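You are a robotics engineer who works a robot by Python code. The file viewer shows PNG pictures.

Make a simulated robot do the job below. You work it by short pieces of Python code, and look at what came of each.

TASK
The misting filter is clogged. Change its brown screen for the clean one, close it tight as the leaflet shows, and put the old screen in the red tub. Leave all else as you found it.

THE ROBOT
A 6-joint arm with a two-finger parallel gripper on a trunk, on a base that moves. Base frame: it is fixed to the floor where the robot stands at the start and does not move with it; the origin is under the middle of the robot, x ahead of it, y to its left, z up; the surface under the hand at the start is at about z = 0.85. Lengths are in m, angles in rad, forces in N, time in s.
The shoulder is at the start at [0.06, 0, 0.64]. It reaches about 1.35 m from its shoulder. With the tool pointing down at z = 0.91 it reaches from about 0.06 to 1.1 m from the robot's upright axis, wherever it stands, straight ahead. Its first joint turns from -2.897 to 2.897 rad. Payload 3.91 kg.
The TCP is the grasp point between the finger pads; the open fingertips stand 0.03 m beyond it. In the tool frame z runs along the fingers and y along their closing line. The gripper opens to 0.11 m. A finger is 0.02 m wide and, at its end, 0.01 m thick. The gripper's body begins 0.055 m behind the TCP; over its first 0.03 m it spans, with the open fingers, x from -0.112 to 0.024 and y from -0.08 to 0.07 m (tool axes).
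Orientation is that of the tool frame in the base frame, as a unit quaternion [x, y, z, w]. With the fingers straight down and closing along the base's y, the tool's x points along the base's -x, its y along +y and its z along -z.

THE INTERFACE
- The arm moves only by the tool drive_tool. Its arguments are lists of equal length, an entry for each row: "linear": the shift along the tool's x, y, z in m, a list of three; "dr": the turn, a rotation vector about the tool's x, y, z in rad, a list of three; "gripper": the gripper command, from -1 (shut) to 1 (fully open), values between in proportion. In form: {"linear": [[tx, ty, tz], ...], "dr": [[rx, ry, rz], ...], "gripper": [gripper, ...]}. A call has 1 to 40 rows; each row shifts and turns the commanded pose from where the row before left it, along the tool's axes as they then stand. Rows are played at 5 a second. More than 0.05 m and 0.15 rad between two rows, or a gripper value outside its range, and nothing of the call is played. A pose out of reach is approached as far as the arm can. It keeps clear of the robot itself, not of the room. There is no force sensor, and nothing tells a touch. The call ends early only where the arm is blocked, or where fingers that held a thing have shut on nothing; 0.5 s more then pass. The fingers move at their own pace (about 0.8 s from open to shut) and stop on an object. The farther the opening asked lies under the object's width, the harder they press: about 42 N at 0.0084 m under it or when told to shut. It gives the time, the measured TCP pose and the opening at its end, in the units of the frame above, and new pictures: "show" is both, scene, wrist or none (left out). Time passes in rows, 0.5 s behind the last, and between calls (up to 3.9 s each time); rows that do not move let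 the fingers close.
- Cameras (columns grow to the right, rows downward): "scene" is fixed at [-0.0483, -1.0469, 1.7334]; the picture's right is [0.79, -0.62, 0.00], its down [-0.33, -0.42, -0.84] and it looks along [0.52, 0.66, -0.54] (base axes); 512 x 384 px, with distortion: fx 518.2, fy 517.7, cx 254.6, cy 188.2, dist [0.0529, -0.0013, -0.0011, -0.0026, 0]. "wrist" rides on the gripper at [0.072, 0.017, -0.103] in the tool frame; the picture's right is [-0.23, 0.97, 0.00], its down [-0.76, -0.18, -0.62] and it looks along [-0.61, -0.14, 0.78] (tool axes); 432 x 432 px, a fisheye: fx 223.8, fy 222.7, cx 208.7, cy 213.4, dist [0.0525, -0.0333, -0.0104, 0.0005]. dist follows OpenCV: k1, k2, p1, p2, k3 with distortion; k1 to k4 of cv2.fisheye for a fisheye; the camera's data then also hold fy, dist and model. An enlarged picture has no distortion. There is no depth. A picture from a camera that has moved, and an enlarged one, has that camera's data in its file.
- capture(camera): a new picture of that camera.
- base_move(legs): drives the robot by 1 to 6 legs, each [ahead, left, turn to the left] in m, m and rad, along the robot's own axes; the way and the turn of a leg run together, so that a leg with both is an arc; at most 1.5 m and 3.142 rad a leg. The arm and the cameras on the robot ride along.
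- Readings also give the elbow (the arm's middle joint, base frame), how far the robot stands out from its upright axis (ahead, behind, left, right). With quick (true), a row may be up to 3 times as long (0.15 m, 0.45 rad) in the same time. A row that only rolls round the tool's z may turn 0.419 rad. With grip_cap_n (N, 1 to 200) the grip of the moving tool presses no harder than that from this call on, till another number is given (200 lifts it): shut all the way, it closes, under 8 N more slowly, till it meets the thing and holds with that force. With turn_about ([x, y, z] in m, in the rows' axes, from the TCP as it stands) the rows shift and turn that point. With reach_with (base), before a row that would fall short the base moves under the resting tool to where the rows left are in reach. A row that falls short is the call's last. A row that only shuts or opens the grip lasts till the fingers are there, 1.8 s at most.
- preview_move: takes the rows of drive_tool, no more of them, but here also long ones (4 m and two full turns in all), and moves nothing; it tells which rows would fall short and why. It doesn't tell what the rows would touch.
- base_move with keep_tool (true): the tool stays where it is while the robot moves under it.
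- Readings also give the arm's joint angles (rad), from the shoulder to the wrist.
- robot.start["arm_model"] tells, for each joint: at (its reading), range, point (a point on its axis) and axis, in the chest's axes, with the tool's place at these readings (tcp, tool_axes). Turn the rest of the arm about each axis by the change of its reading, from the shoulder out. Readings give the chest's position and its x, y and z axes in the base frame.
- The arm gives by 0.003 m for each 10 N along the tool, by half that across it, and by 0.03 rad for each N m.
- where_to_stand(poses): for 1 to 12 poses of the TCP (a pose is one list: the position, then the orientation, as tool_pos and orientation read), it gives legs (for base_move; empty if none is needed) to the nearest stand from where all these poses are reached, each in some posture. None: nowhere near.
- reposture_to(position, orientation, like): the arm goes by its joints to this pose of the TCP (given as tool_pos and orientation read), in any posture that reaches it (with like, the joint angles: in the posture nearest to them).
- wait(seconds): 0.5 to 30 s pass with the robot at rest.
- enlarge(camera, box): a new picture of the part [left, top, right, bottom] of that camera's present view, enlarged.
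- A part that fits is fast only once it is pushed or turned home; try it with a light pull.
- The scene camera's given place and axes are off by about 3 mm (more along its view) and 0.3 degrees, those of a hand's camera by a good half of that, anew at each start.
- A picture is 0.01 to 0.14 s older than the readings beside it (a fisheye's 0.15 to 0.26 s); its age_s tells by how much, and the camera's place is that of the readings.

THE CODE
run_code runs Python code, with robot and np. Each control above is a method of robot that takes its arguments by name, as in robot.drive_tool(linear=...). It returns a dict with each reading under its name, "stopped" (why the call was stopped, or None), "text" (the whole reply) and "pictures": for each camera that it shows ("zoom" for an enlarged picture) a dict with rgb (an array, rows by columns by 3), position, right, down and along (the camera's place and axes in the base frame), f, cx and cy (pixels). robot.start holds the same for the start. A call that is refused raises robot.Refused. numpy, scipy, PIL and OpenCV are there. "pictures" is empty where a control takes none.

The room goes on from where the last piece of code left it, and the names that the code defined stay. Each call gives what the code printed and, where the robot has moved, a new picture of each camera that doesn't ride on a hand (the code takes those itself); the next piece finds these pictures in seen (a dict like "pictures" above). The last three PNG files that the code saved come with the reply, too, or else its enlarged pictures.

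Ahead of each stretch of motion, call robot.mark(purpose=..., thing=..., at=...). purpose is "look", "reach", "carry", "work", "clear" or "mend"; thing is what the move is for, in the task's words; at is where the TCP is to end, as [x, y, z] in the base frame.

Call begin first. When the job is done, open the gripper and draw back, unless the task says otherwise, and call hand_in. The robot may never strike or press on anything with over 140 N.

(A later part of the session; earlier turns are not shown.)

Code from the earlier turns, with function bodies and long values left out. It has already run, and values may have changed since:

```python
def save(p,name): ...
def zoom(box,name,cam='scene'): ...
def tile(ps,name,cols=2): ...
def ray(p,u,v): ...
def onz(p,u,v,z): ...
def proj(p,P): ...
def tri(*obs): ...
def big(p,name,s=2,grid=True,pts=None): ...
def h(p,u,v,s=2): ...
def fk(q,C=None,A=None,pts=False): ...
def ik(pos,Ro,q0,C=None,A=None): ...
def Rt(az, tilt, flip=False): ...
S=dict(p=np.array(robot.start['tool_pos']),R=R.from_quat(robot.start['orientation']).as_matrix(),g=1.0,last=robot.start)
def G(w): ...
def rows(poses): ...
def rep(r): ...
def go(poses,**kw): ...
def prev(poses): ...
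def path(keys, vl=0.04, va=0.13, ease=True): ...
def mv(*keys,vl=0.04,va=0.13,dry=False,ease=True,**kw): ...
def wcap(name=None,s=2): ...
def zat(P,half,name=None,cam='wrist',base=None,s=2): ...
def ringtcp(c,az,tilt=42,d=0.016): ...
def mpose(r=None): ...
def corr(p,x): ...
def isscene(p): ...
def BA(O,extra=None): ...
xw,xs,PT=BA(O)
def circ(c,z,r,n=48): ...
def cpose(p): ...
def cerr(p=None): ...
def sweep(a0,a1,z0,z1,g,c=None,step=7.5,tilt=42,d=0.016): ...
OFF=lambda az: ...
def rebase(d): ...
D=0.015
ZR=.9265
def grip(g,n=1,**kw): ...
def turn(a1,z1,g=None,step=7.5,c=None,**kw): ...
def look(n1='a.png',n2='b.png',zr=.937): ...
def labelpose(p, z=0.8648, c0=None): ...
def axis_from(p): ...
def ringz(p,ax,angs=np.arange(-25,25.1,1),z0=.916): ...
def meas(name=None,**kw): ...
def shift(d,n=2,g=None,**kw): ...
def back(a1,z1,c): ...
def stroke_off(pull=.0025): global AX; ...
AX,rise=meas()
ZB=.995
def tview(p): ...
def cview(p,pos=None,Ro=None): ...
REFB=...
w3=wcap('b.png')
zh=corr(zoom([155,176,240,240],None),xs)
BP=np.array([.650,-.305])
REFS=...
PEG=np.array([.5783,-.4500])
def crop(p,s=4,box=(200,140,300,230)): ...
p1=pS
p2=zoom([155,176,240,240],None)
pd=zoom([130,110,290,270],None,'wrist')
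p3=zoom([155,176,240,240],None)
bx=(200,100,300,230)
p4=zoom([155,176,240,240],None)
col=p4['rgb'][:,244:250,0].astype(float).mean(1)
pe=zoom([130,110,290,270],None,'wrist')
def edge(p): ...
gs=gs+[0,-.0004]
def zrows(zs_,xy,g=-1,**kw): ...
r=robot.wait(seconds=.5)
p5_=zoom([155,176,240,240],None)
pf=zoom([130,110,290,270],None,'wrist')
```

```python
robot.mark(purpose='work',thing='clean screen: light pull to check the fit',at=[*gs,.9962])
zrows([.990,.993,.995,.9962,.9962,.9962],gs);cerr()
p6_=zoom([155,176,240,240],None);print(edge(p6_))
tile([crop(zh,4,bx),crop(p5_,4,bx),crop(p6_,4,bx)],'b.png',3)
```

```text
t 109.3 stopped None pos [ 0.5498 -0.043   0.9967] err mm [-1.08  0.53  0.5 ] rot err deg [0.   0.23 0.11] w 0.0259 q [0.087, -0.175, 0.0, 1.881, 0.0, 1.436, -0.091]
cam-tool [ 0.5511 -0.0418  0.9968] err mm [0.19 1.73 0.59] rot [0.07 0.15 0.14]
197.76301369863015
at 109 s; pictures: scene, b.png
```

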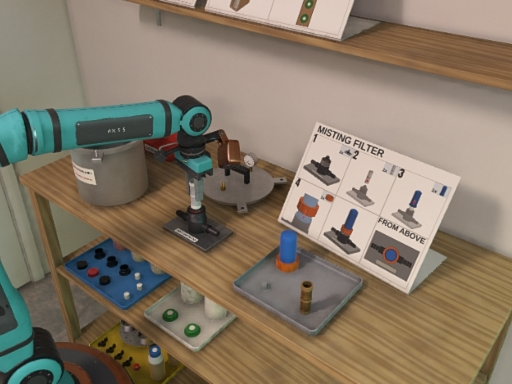

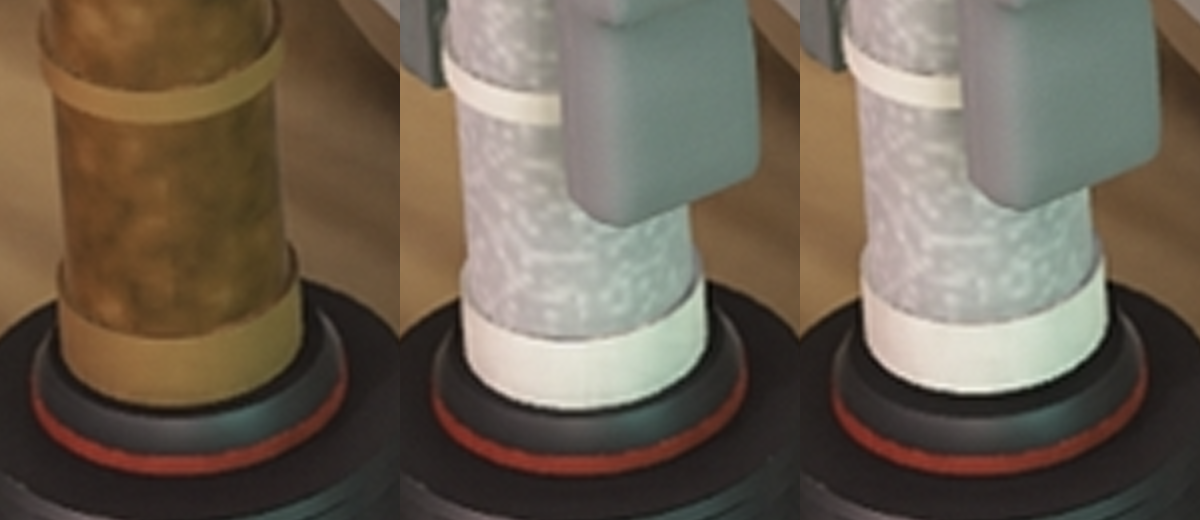

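```python
bx2=(190,150,305,235)
def ov(p,zb_=.936):
    q=dict(p)
    if abs(p['position'][0]+.0483)<1e-6:q=corr(p,xs)
    return big(q,None,6,pts=np.vstack([circ(AX,.930,.0247,72),circ(AX,zb_,.0135,48),circ(AX,zb_+.0095,.0135,48),circ(AX,.9315,.0177,60)]))[bx2[1]*6:bx2[3]*6,bx2[0]*6:bx2[2]*6]
tile([ov(zh),ov(REFS['sc']),ov(p5_),ov(REFS['up']['sc'],.957)],'a.png',2)
big(zoom([348,160,392,208],None),'b.png')
tile([big(zat([*PEG,.89],30,cam='scene'),None,1),big(zoom([305,145,340,185],None),None,1)],'c.png')
meas()
```

```text
axis [ 0.55   -0.0438] turn 2.82 label [0.0144 0.0806] ring bottom 0.9203 rise 6.13 mm
at 109 s; pictures: a.png, b.png, c.png
```

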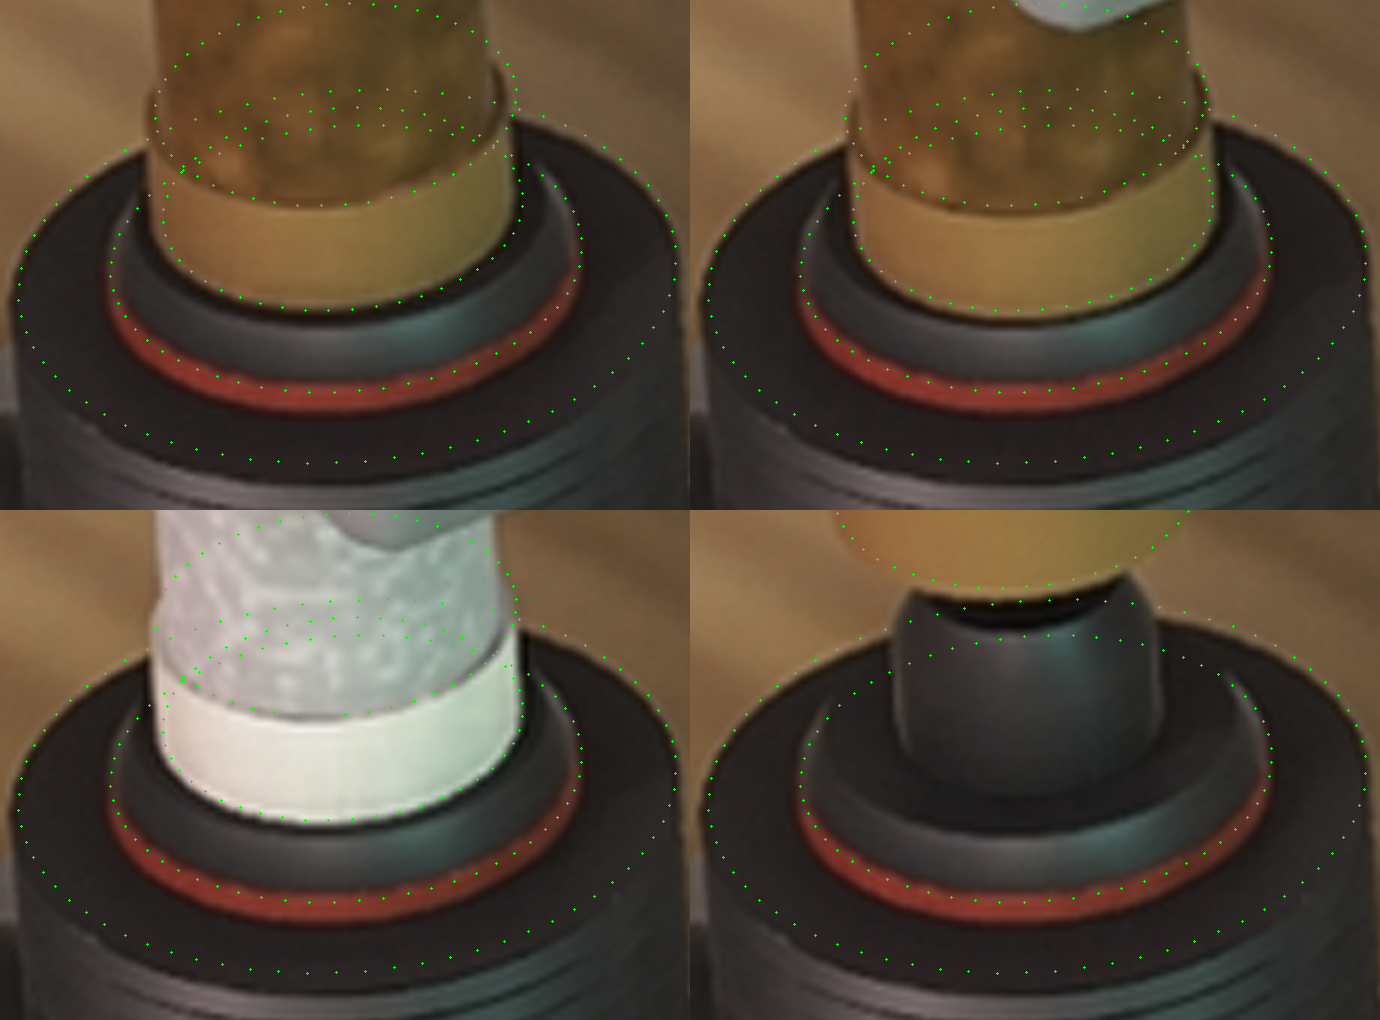

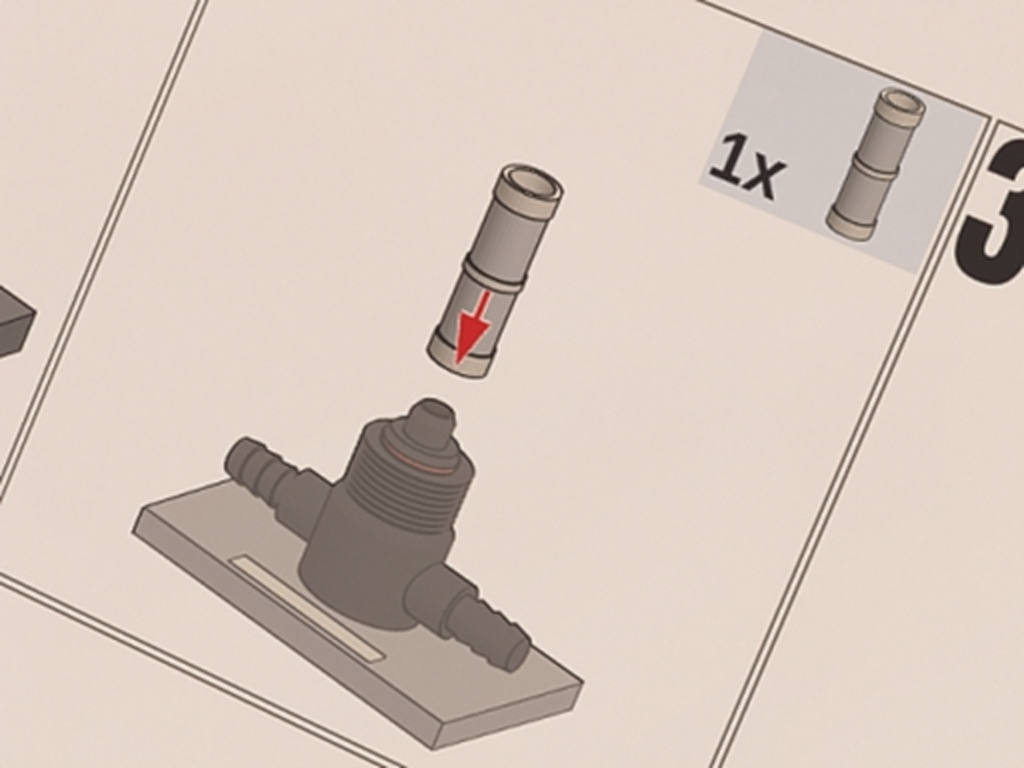

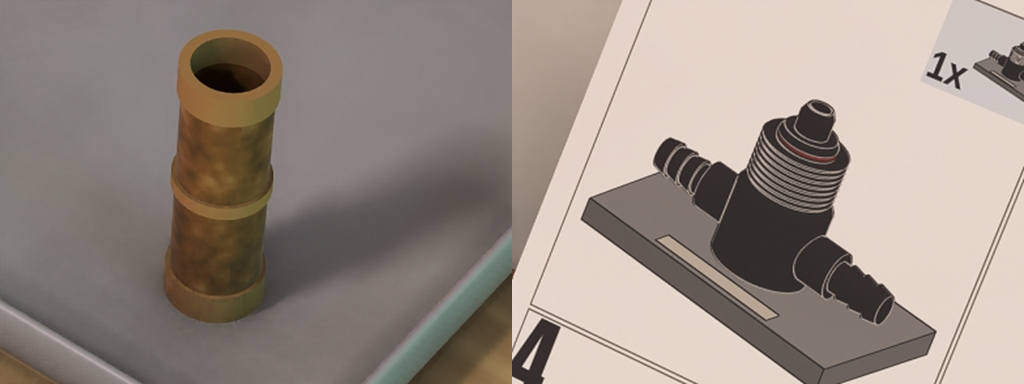

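```python
robot.mark(purpose='work',thing='clean screen: lift clear and press home again',at=[*gs,.982])
zrows([1.001,1.009,1.018,1.024,1.022,1.015,1.009,1.003,.998,.993,.988,.984,.982,.982,.982,.982,.982],gs);cerr()
p7=zoom([155,176,240,240],None);print(edge(p7));pg1=zoom([130,110,290,270],None,'wrist')
zrows([.987,.991,.9925,.9925],gs);cerr()
p8=zoom([155,176,240,240],None);print(edge(p8))
zrows([.9925]*3,gs,grip_cap_n=1.2);cerr()
p9=zoom([155,176,240,240],None);print(edge(p9));pg2=zoom([130,110,290,270],None,'wrist')
robot.mark(purpose='work',thing='clean screen: light pull to check the fit',at=[*gs,.9975])
zrows([.994,.9955,.9965,.9975,.9975],gs);cerr()
p10=zoom([155,176,240,240],None);print(edge(p10));pg3=zoom([130,110,290,270],None,'wrist')
tile([crop(p7,4,bx),crop(p9,4,bx),crop(p10,4,bx)],'b.png',3);tile([pg1,pg2,pg3],'a.png',3)
```

```text
t 112.8 stopped None pos [ 0.5507 -0.0435  0.9959] err mm [-0.18  0.03 13.9 ] rot err deg [0.   0.11 0.11] w 0.0259 q [0.087, -0.173, 0.0, 1.885, 0.0, 1.431, -0.091]
cam-tool [ 0.5501 -0.0411  0.996 ] err mm [-0.75  2.48 13.97] rot [-0.07  0.12  0.15]
201.24080882352942
t 113.7 stopped None pos [ 0.5507 -0.0436  0.9959] err mm [-0.18 -0.07  3.4 ] rot err deg [0.   0.11 0.23] w 0.0259 q [0.089, -0.175, 0.0, 1.885, 0.002, 1.431, -0.094]
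cam-tool [ 0.5502 -0.0411  0.996 ] err mm [-0.69  2.38  3.51] rot [0.03 0.14 0.16]
201.239852398524
t 114.6 stopped None pos [ 0.5507 -0.0436  0.9959] err mm [-0.18 -0.07  3.4 ] rot err deg [0.   0.11 0.23] w 0.0265 q [0.089, -0.176, 0.0, 1.885, 0.0, 1.433, -0.093]
cam-tool [ 0.5502 -0.0411  0.996 ] err mm [-0.66  2.41  3.47] rot [-0.01  0.18  0.16]
201.2531418312388
t 115.9 stopped None pos [ 0.5511 -0.0432  0.9985] err mm [0.22 0.33 1.  ] rot err deg [0.   0.23 0.23] w 0.0265 q [0.089, -0.175, 0.0, 1.88, 0.002, 1.438, -0.094]
cam-tool [ 0.5512 -0.0431  0.9988] err mm [0.29 0.38 1.28] rot [0.04 0.17 0.22]
195.70633893919793
at 116 s; pictures: scene, b.png, a.png
```

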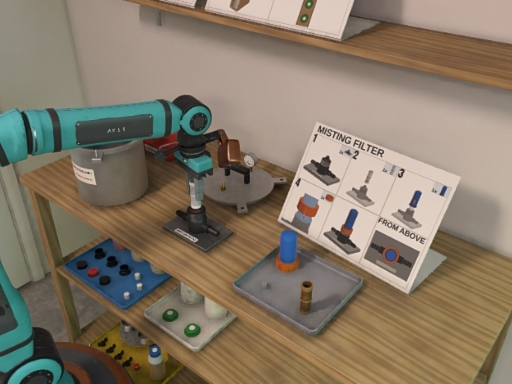

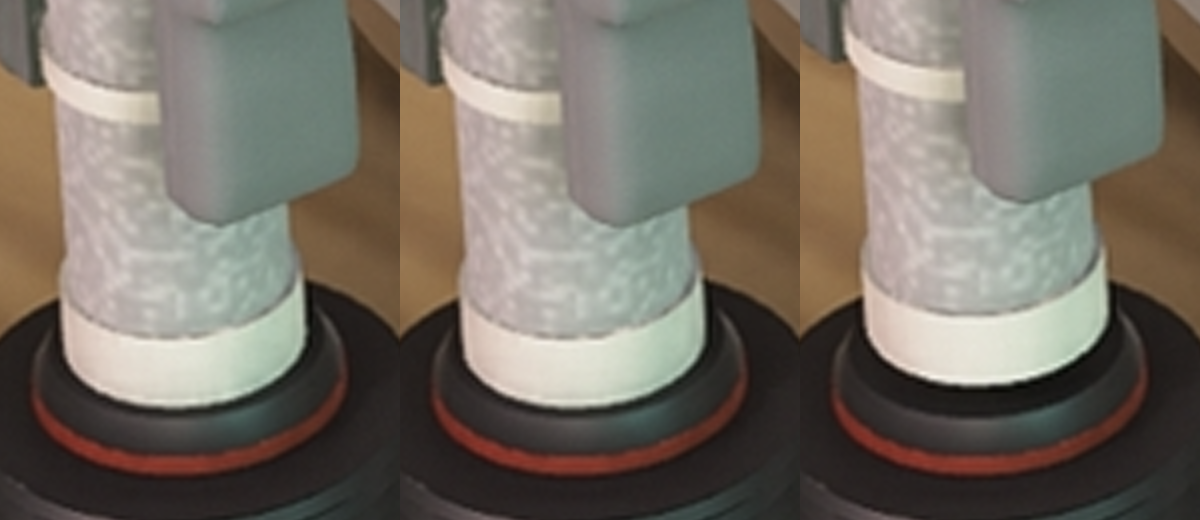

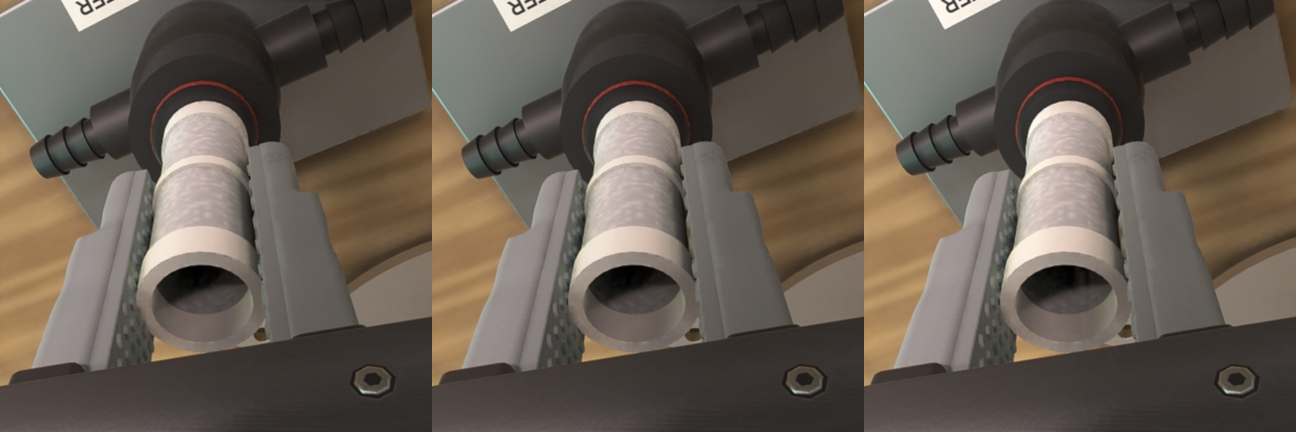

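```python
robot.mark(purpose='work',thing='clean screen: lift clear and press home for good',at=[*gs,.982])
zrows([.9985,1.002,1.007,1.014,1.021,1.022,1.016,1.011,1.007,1.004,1.001,.998,.995,.991,.986,.982,.981,.981,.981,.981],gs,grip_cap_n=42);cerr()
p11=zoom([155,176,240,240],None);print(edge(p11));pg4=zoom([130,110,290,270],None,'wrist')
robot.mark(purpose='clear',thing='clean screen',at=[*gs,1.06])
r=go([(np.array([*gs,z]),S['R'],g) for z,g in[(.986,-1),(.990,-1),(.992,-1),(.992,-1),(.992,G(.05))]]);S['k']=[*S['p'],0,0,G(.05)]
p12=zoom([155,176,240,240],None);print(edge(p12));pg5=zoom([130,110,290,270],None,'wrist')
tile([ov(zh),ov(p12)],'b.png',2);tile([pg3,pg4,pg5],'a.png',3);meas()
```

```text
t 120.1 stopped None pos [ 0.5505 -0.0433  0.9946] err mm [-0.38  0.23 13.6 ] rot err deg [0.   0.11 0.11] w 0.0258 q [0.087, -0.173, 0.0, 1.885, -0.002, 1.431, -0.091]
cam-tool [ 0.5502 -0.0423  0.996 ] err mm [-0.71  1.24 15.02] rot [-0.04  0.15  0.14]
201.48704663212436
t 122.1 stopped None pos [ 0.5516 -0.0446  0.9924] err mm [ 0.72 -1.07  0.4 ] rot err deg [0.   0.23 0.23] w 0.05 q [0.089, -0.175, 0.0, 1.888, 0.0, 1.431, -0.094]
201.0365111561866
axis [ 0.55   -0.0437] turn 2.80 label [0.0145 0.0806] ring bottom 0.9199 rise 5.75 mm
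at 122 s; pictures: scene, b.png, a.png
```

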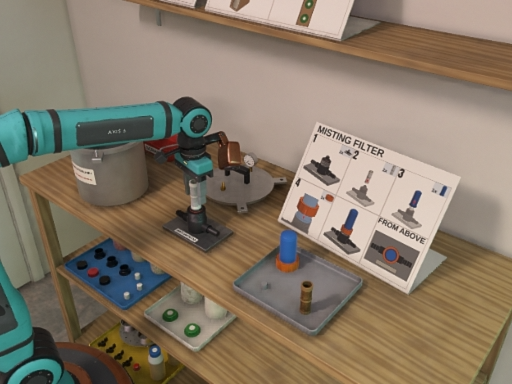

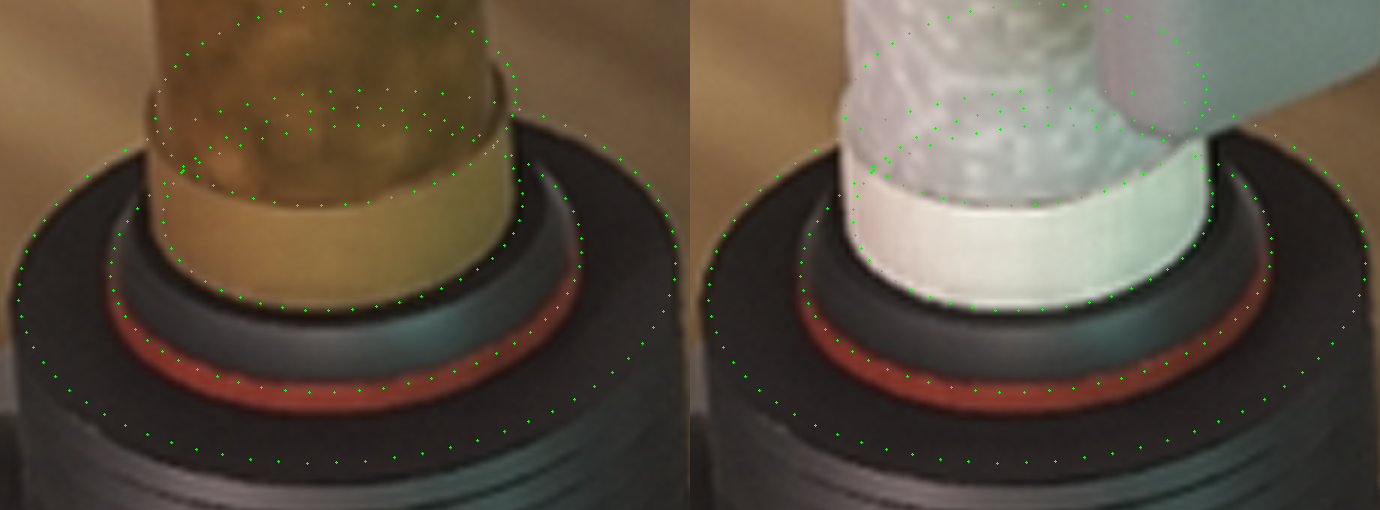

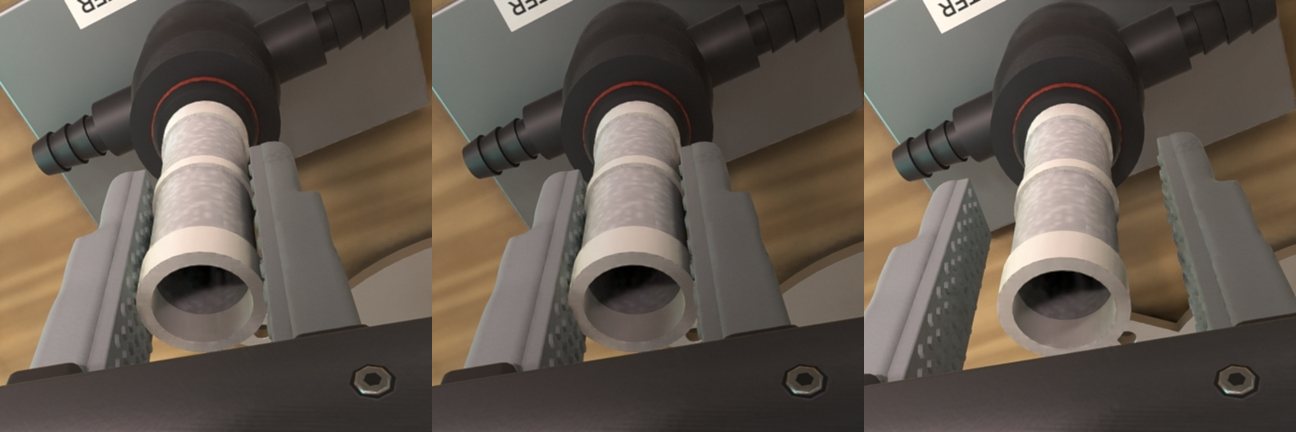

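```python
robot.mark(purpose='reach',thing='blue bowl with its ring nut',at=[*BP,.9205])
mv([*gs,1.05,0,0,G(.052)],[.57,-.10,1.066,0,0,G(.066)],[.643,-.285,1.02,0,0,G(.07)],[*BP,.98,0,0,G(.07)],[*BP,.9205,0,0,G(.066)],vl=.035);cerr()
pc_=zoom([100,85,320,305],None,'wrist')
p13=corr(zoom([155,176,240,240],None),xs)
tile([big(zh,None)[:560,330:660],big(p13,None)[:560,330:660]],'b.png')
M=np.vstack([circ(BP,.9205+.023,.021),circ(BP,.9205+.031,.0195)])
big(cview(pc_),'a.png',pts=M);
```

```text
t 126.1 stopped None pos [ 0.6508 -0.3061  0.9207] err mm [ 0.8 -1.1  0.2] rot err deg [-0.23  0.46  0.23] w 0.0664 q [0.476, 0.129, 0.0, 1.696, -0.005, 1.319, -0.48]
cam-tool [ 0.6512 -0.3048  0.9227] err mm [1.2  0.17 2.15] rot [-0.06  0.37  0.23]
at 126 s; pictures: scene, b.png, a.png
```

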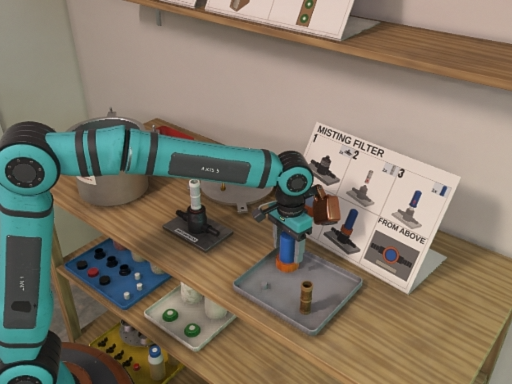

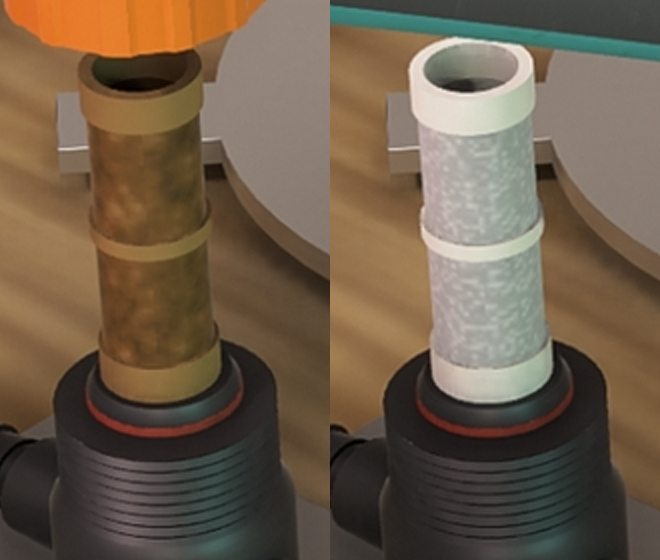

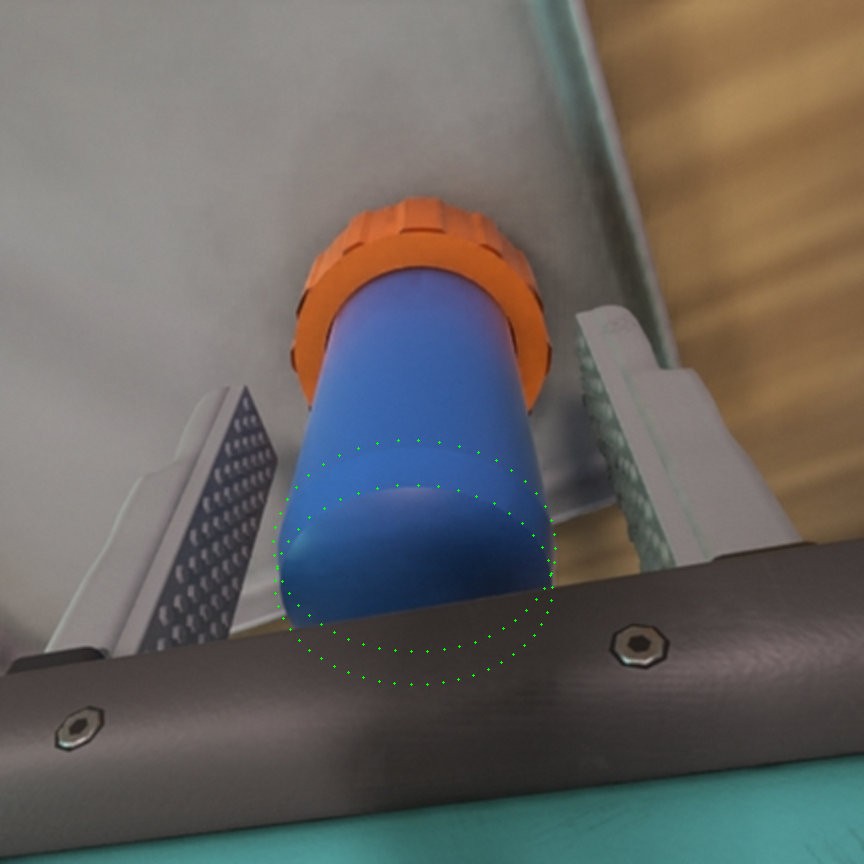

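```python
grip(-1,grip_cap_n=30);cerr()
pa=zoom([100,85,320,305],None,'wrist')
robot.mark(purpose='carry',thing='blue bowl with its ring nut: over the clean screen onto the head',at=[*AX,ZB])
mv([*BP,.955,0,0,-1],[.64,-.28,1.03,0,0,-1],[.575,-.11,1.118,0,0,-1],[*AX,1.117,0,0,-1],vl=.03);cerr()
pb=zoom([100,85,320,305],None,'wrist')
tile([REFB['pic'],pa,pb],'a.png',3)
pS=corr(zoom([150,150,250,235],None),xs)
big(pS,'b.png',pts=np.vstack([circ(AX,1.037,.029),circ(AX,1.059,.028),circ(AX,1.075,.0205),circ(AX,1.016,.0135,24)]))
w=wcap();tile([big(w3,None)[100:520,260:560],big(w,None)[100:520,260:560]],'c.png')
```

```text
t 127.7 stopped None pos [ 0.6519 -0.3065  0.9214] err mm [ 1.9 -1.5  0.9] rot err deg [-0.11  0.46  0.23] w 0.041 q [0.476, 0.129, 0.0, 1.695, -0.003, 1.321, -0.478]
cam-tool [ 0.6522 -0.3051  0.9227] err mm [ 2.17 -0.13  2.15] rot [-0.06  0.37  0.14]
t 131.8 stopped None pos [ 0.5515 -0.0431  1.1182] err mm [1.51 0.68 1.2 ] rot err deg [-0.23  0.46  0.23] w 0.041 q [0.087, -0.162, 0.0, 1.649, -0.002, 1.66, -0.091]
cam-tool [ 0.5508 -0.0432  1.1179] err mm [0.8  0.53 0.91] rot [-0.14  0.42  0.17]
at 132 s; pictures: scene, a.png, b.png, c.png
```

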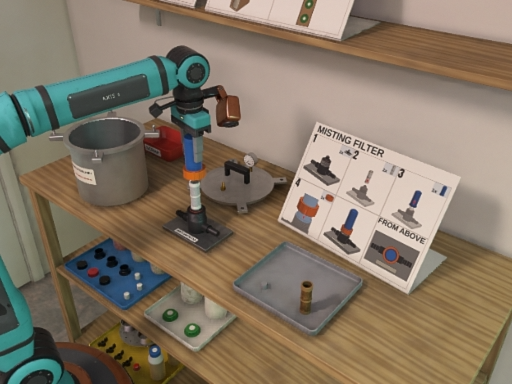

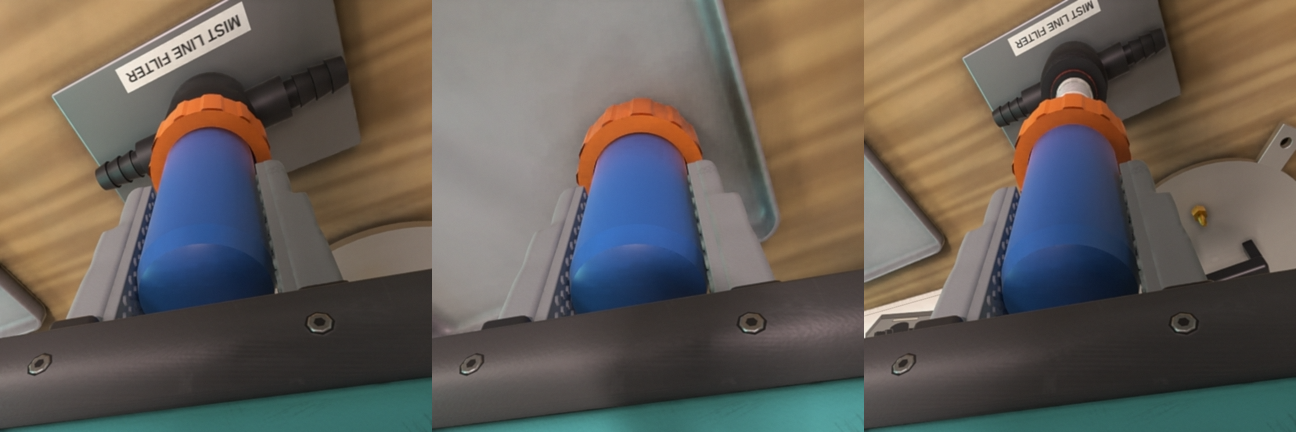

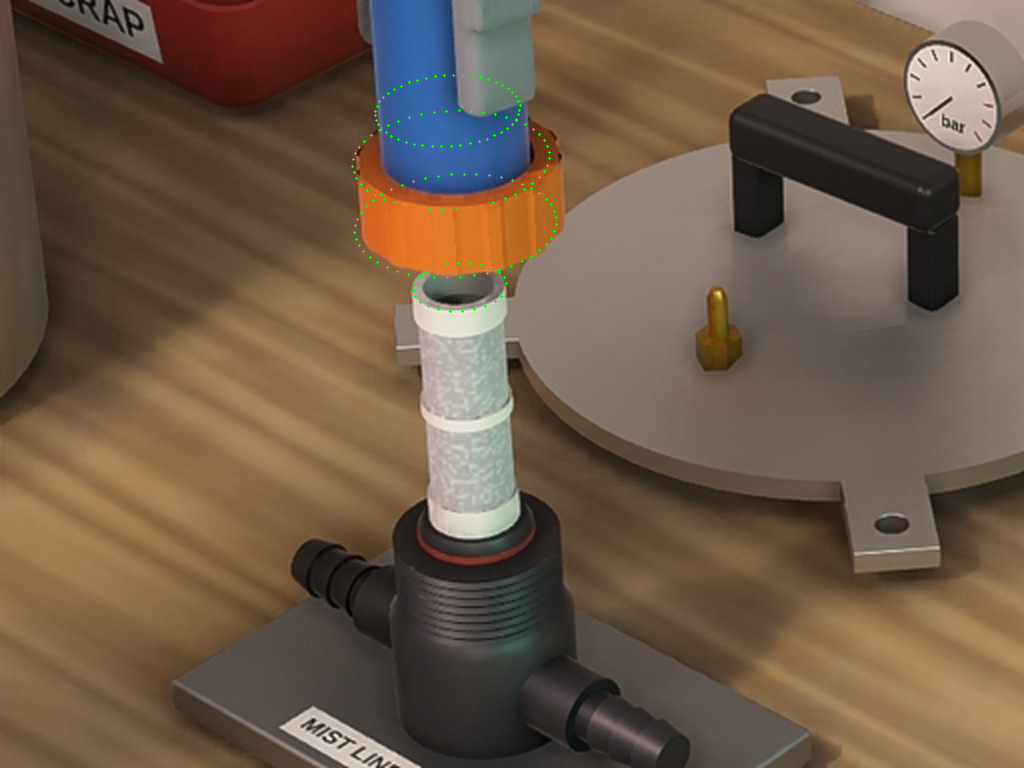

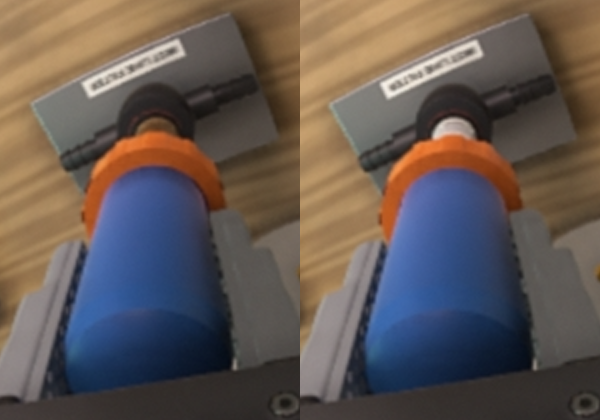

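```python
gb=AX+[-.001,0]
mv([*gb,1.10,0,0,-1],[*gb,1.017,0,0,-1],vl=.014);cerr()
pS=corr(zoom([155,176,240,240],None),xs)
big(pS,'b.png',pts=np.vstack([circ(AX,.937,.029),circ(AX,.959,.028),circ(AX,.975,.0208)]))
pz=zoom([150,90,270,210],None,'wrist');big(cview(pz),'a.png',pts=np.vstack([circ(AX,.9285,.0247),circ(AX,.959,.028),circ(AX,.975,.0208)]));
```

```text
t 134.3 stopped None pos [ 0.548  -0.0439  1.0167] err mm [-0.99 -0.12 -0.3 ] rot err deg [-0.23  0.46  0.23] w 0.041 q [0.089, -0.178, 0.0, 1.847, -0.002, 1.48, -0.094]
cam-tool [ 0.5494 -0.0438  1.0177] err mm [ 0.44 -0.04  0.65] rot [-0.16  0.39  0.14]
at 134 s; pictures: scene, b.png, a.png
```

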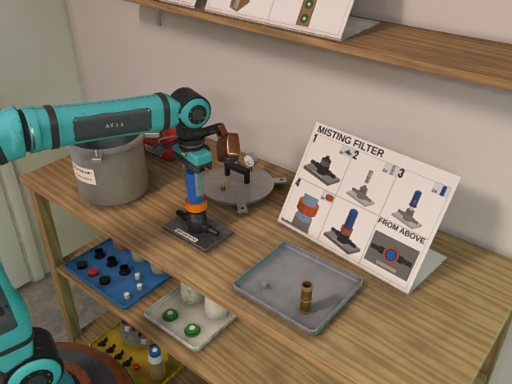

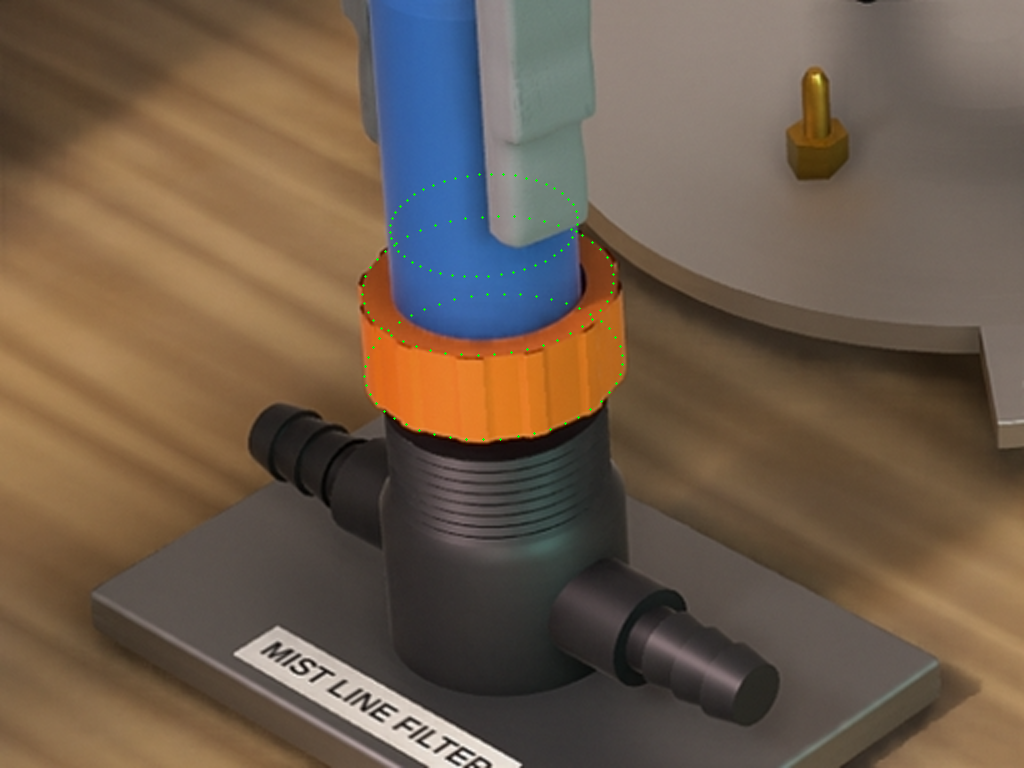

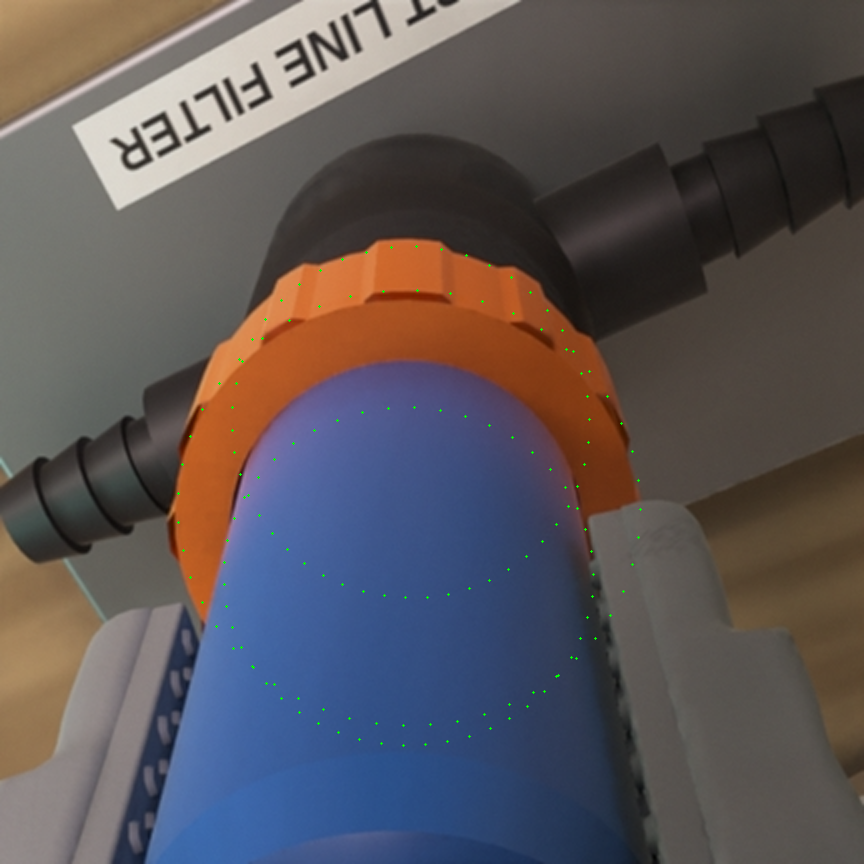

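```python
gb=gb+[.0003,.0002]
robot.mark(purpose='work',thing='blue bowl: press onto its seat',at=[*gb,.989])
zrows([1.015,1.011,1.007,1.003,.999,.995,.991,.989,.989,.989],gb);cerr();meas()
pa=zoom([100,85,320,305],None,'wrist');tile([REFB['pic'],pa],'a.png')
pS=zoom([150,160,250,235],None);tile([big(REFB['sc'],None)[:,250:700],big(pS,None)[:,250:700]],'b.png')
```

```text
t 136.3 stopped None pos [ 0.5493 -0.0435  0.9948] err mm [0.01 0.08 5.8 ] rot err deg [0.   0.34 0.11] w 0.041 q [0.089, -0.176, 0.0, 1.887, 0.0, 1.435, -0.094]
cam-tool [ 0.548  -0.045   0.9955] err mm [-1.25 -1.45  6.45] rot [-0.03  0.29  0.18]
axis [ 0.5499 -0.0437] turn 2.73 label [0.0144 0.0805] ring bottom 0.9204 rise 6.18 mm
at 136 s; pictures: scene, a.png, b.png
```

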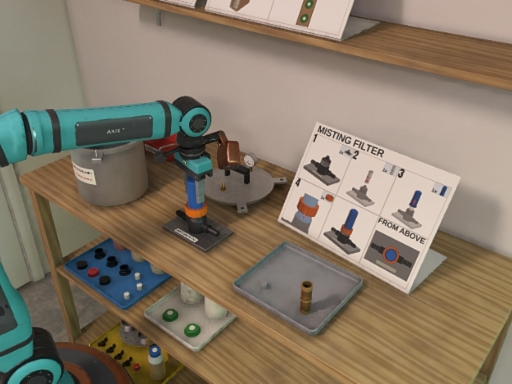

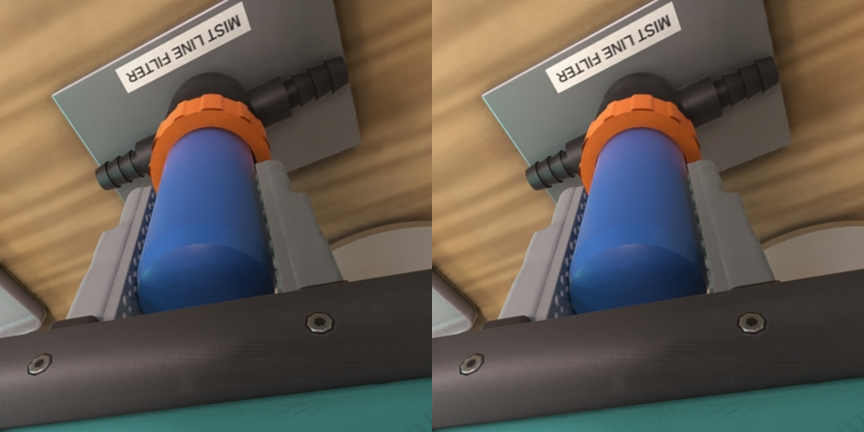

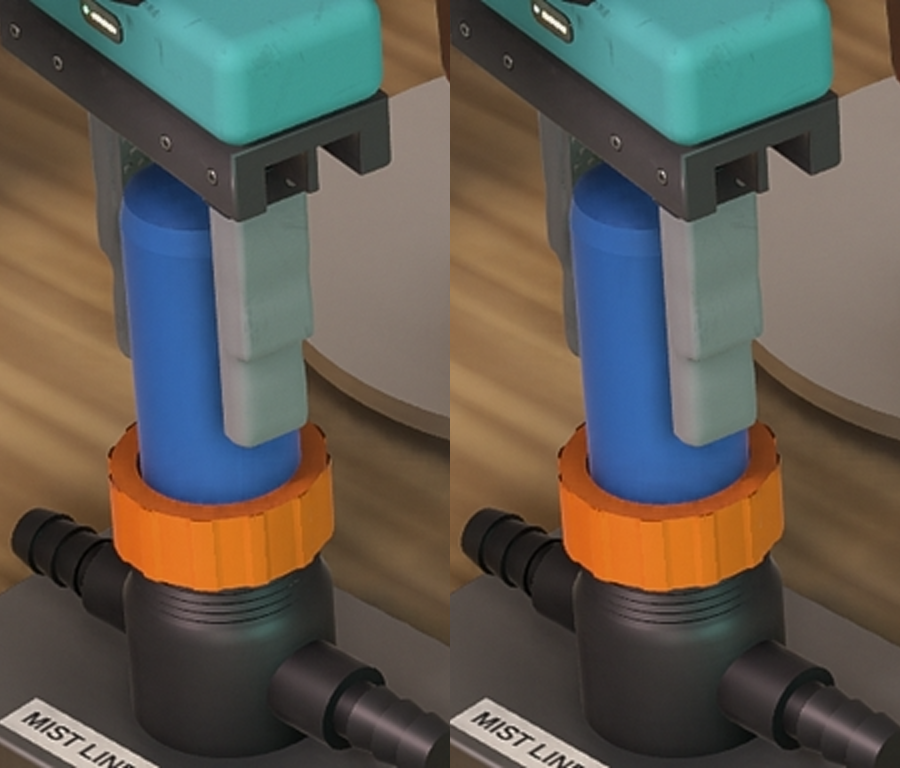

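```python
AX,rise=meas()
tg=ringtcp([*AX,ZR+rise-.0003],38,42,D)
robot.mark(purpose='reach',thing='orange ring nut',at=tg.tolist())
r=go([(np.array([*gb,z]),S['R'],g) for z,g in[(.993,-1),(.993,G(.08))]],grip_cap_n=200);S['k']=[*S['p'],0,0,G(.08)]
mv([*ringtcp([*AX,.98],20,21,D),20,21,G(.08)],[*ringtcp([*AX,.972],36,40,D),36,40,G(.08)],[*tg,38,42,G(.078)],vl=.022);cerr()
grip(-1);cerr();meas()
pa=zoom([100,85,320,305],None,'wrist')
robot.mark(purpose='work',thing='orange ring nut: screw on',at=ringtcp([*AX,ZR+rise-.003],-172,42,D).tolist())
turn(-172,ZR+rise-.0003-.0018-.001);cerr();meas('b.png')
pb=zoom([100,85,320,305],None,'wrist');tile([pa,pb],'a.png')
```

```text
axis [ 0.5499 -0.0437] turn 2.74 label [0.0144 0.0805] ring bottom 0.9204 rise 6.17 mm
t 137.1 stopped None pos [ 0.5505 -0.0439  0.9928] err mm [ 1.21 -0.32 -0.2 ] rot err deg [0.   0.34 0.23] w 0.0797 q [0.089, -0.176, 0.0, 1.888, 0.0, 1.433, -0.093]
t 139.9 stopped None pos [ 0.5583 -0.039   0.945 ] err mm [ 0.5  -1.52  1.48] rot err deg [-0.15  0.27  0.29] w 0.0797 q [-0.079, 0.042, 0.0, 1.855, -0.401, 1.866, -0.581]
cam-tool [ 0.5572 -0.037   0.9456] err mm [-0.64  0.53  2.04] rot [-0.18  0.2   0.12]
t 140.8 stopped None pos [ 0.558  -0.0388  0.9447] err mm [ 0.2  -1.32  1.18] rot err deg [-0.19  0.25  0.19] w 0.0575 q [-0.079, 0.042, 0.0, 1.855, -0.401, 1.866, -0.581]
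cam-tool [ 0.5568 -0.0368  0.9453] err mm [-0.99  0.67  1.75] rot [-0.21  0.22  0.12]
axis [ 0.55   -0.0439] turn 2.74 label [0.0144 0.0804] ring bottom 0.9204 rise 6.25 mm
t 147.4 stopped None pos [ 0.5413 -0.0457  0.9415] err mm [ 1.35 -0.64  0.78] rot err deg [ 0.11 -0.17  0.39] w 0.0575 q [0.187, -0.401, 0.0, 2.255, 0.389, 0.614, 2.569]
cam-tool [ 0.5411 -0.0451  0.9428] err mm [1.15 0.01 2.1 ] rot [ 0.05 -0.11  0.21]
axis [ 0.55   -0.0439] turn 2.75 label [0.0146 0.0807] ring bottom 0.9186 rise 4.37 mm
at 147 s; pictures: scene, b.png, a.png
```

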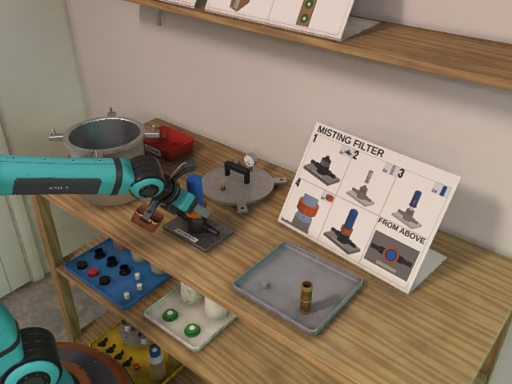

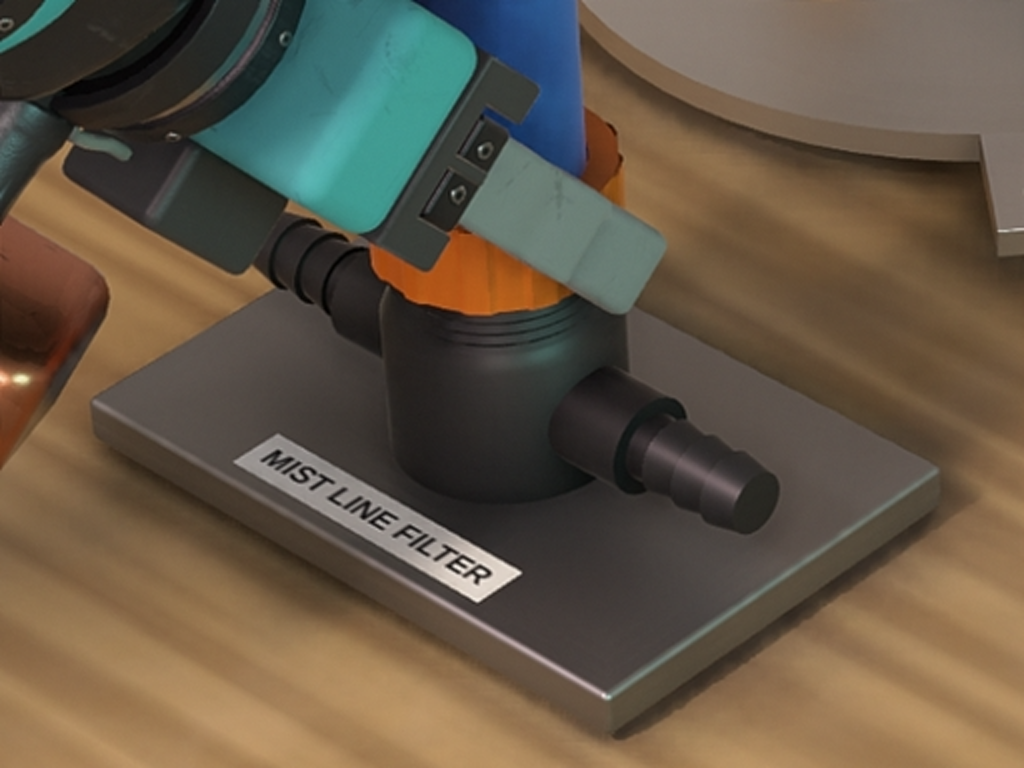

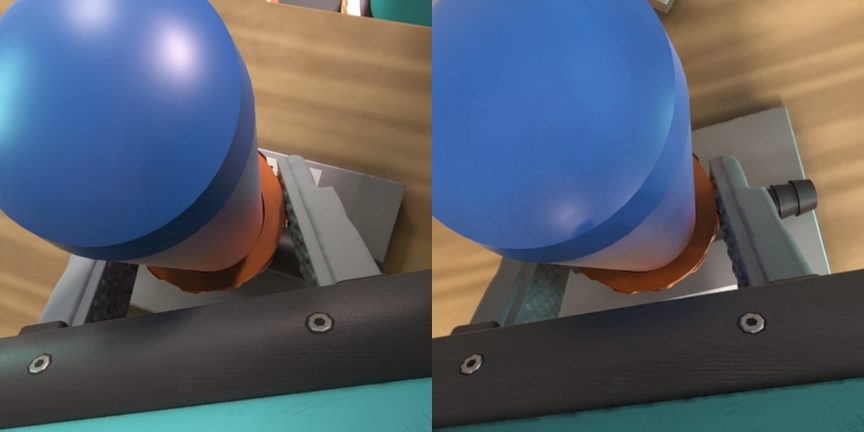

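```python
def stroke_on(a1=-172,step=7.5,push=.001):
    global AX
    AX,rise=meas();z=ZR+rise-.001
    robot.mark(purpose='work',thing='orange ring nut: swing back for the next tightening stroke',at=ringtcp([*AX,z],38,42,D).tolist())
    back(38,z,AX);cerr()
    grip(-1);cerr();meas()
    pa=zoom([100,85,320,305],None,'wrist')
    robot.mark(purpose='work',thing='orange ring nut: screw tight',at=ringtcp([*AX,z-.002],a1,42,D).tolist())
    turn(a1,z-.003*(38-a1)/360-push,step=step);cerr();m=meas('b.png')
    pb=zoom([100,85,320,305],None,'wrist');tile([pa,pb],'a.png');return m
ax,rise=stroke_on()
if .002<rise<.0032: stroke_on()
```

```text
axis [ 0.55   -0.0439] turn 2.76 label [0.0145 0.0807] ring bottom 0.9186 rise 4.38 mm
t 154.3 stopped None pos [ 0.5576 -0.0371  0.9418] err mm [-0.3   0.64  0.77] rot err deg [-0.42  0.06  0.42] w 0.0777 q [-0.08, 0.042, 0.0, 1.859, -0.403, 1.859, -0.578]
cam-tool [ 0.5573 -0.036   0.9436] err mm [-0.64  1.73  2.61] rot [-0.39  0.04  0.24]
t 155.2 stopped None pos [ 0.5576 -0.0372  0.9419] err mm [-0.3   0.54  0.87] rot err deg [-0.42  0.06  0.42] w 0.0572 q [-0.08, 0.042, 0.0, 1.859, -0.403, 1.859, -0.578]
cam-tool [ 0.5573 -0.0362  0.9436] err mm [-0.63  1.51  2.61] rot [-0.4   0.03  0.23]
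axis [ 0.55   -0.0439] turn 2.73 label [0.0144 0.0804] ring bottom 0.9186 rise 4.43 mm
t 161.8 stopped None pos [ 0.5399 -0.0433  0.9413] err mm [-0.15  2.01  3.02] rot err deg [ 0.26 -0.16  0.32] w 0.0572 q [0.188, -0.401, 0.0, 2.258, 0.4, 0.616, 2.559]
cam-tool [ 0.54   -0.0454  0.9404] err mm [-0.08 -0.1   2.09] rot [0.28 0.01 0.45]
axis [ 0.55   -0.0438] turn 2.78 label [0.0146 0.0806] ring bottom 0.9168 rise 2.62 mm
axis [ 0.55   -0.0438] turn 2.75 label [0.0146 0.0806] ring bottom 0.9168 rise 2.62 mm
t 168.3 stopped None pos [ 0.5575 -0.0377  0.94  ] err mm [-0.39 -0.1   0.73] rot err deg [0.02 0.28 0.08] w 0.0784 q [-0.077, 0.044, 0.0, 1.859, -0.398, 1.861, -0.579]
cam-tool [ 0.5587 -0.0375  0.9426] err mm [0.76 0.14 3.3 ] rot [0.04 0.23 0.07]
t 169.4 stopped None pos [ 0.557  -0.0375  0.9399] err mm [-0.89  0.1   0.63] rot err deg [-0.18  0.1   0.07] w 0.0569 q [-0.079, 0.044, 0.0, 1.861, -0.401, 1.859, -0.576]
cam-tool [ 0.5581 -0.0373  0.9426] err mm [0.22 0.33 3.29] rot [-0.19 -0.01  0.15]
axis [ 0.55   -0.0438] turn 2.76 label [0.0144 0.0804] ring bottom 0.9169 rise 2.69 mm
t 175.9 stopped None pos [ 0.5393 -0.0447  0.9396] err mm [-0.74  0.48  3.08] rot err deg [0.31 0.06 0.47] w 0.057 q [0.19, -0.398, 0.0, 2.258, 0.403, 0.618, 2.555]
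cam-tool [ 0.5414 -0.0449  0.9417] err mm [1.35 0.31 5.16] rot [0.39 0.14 0.42]
axis [ 0.5501 -0.0439] turn 2.78 label [0.0146 0.0807] ring bottom 0.9151 rise 0.94 mm
at 176 s; pictures: scene, b.png, a.png
```

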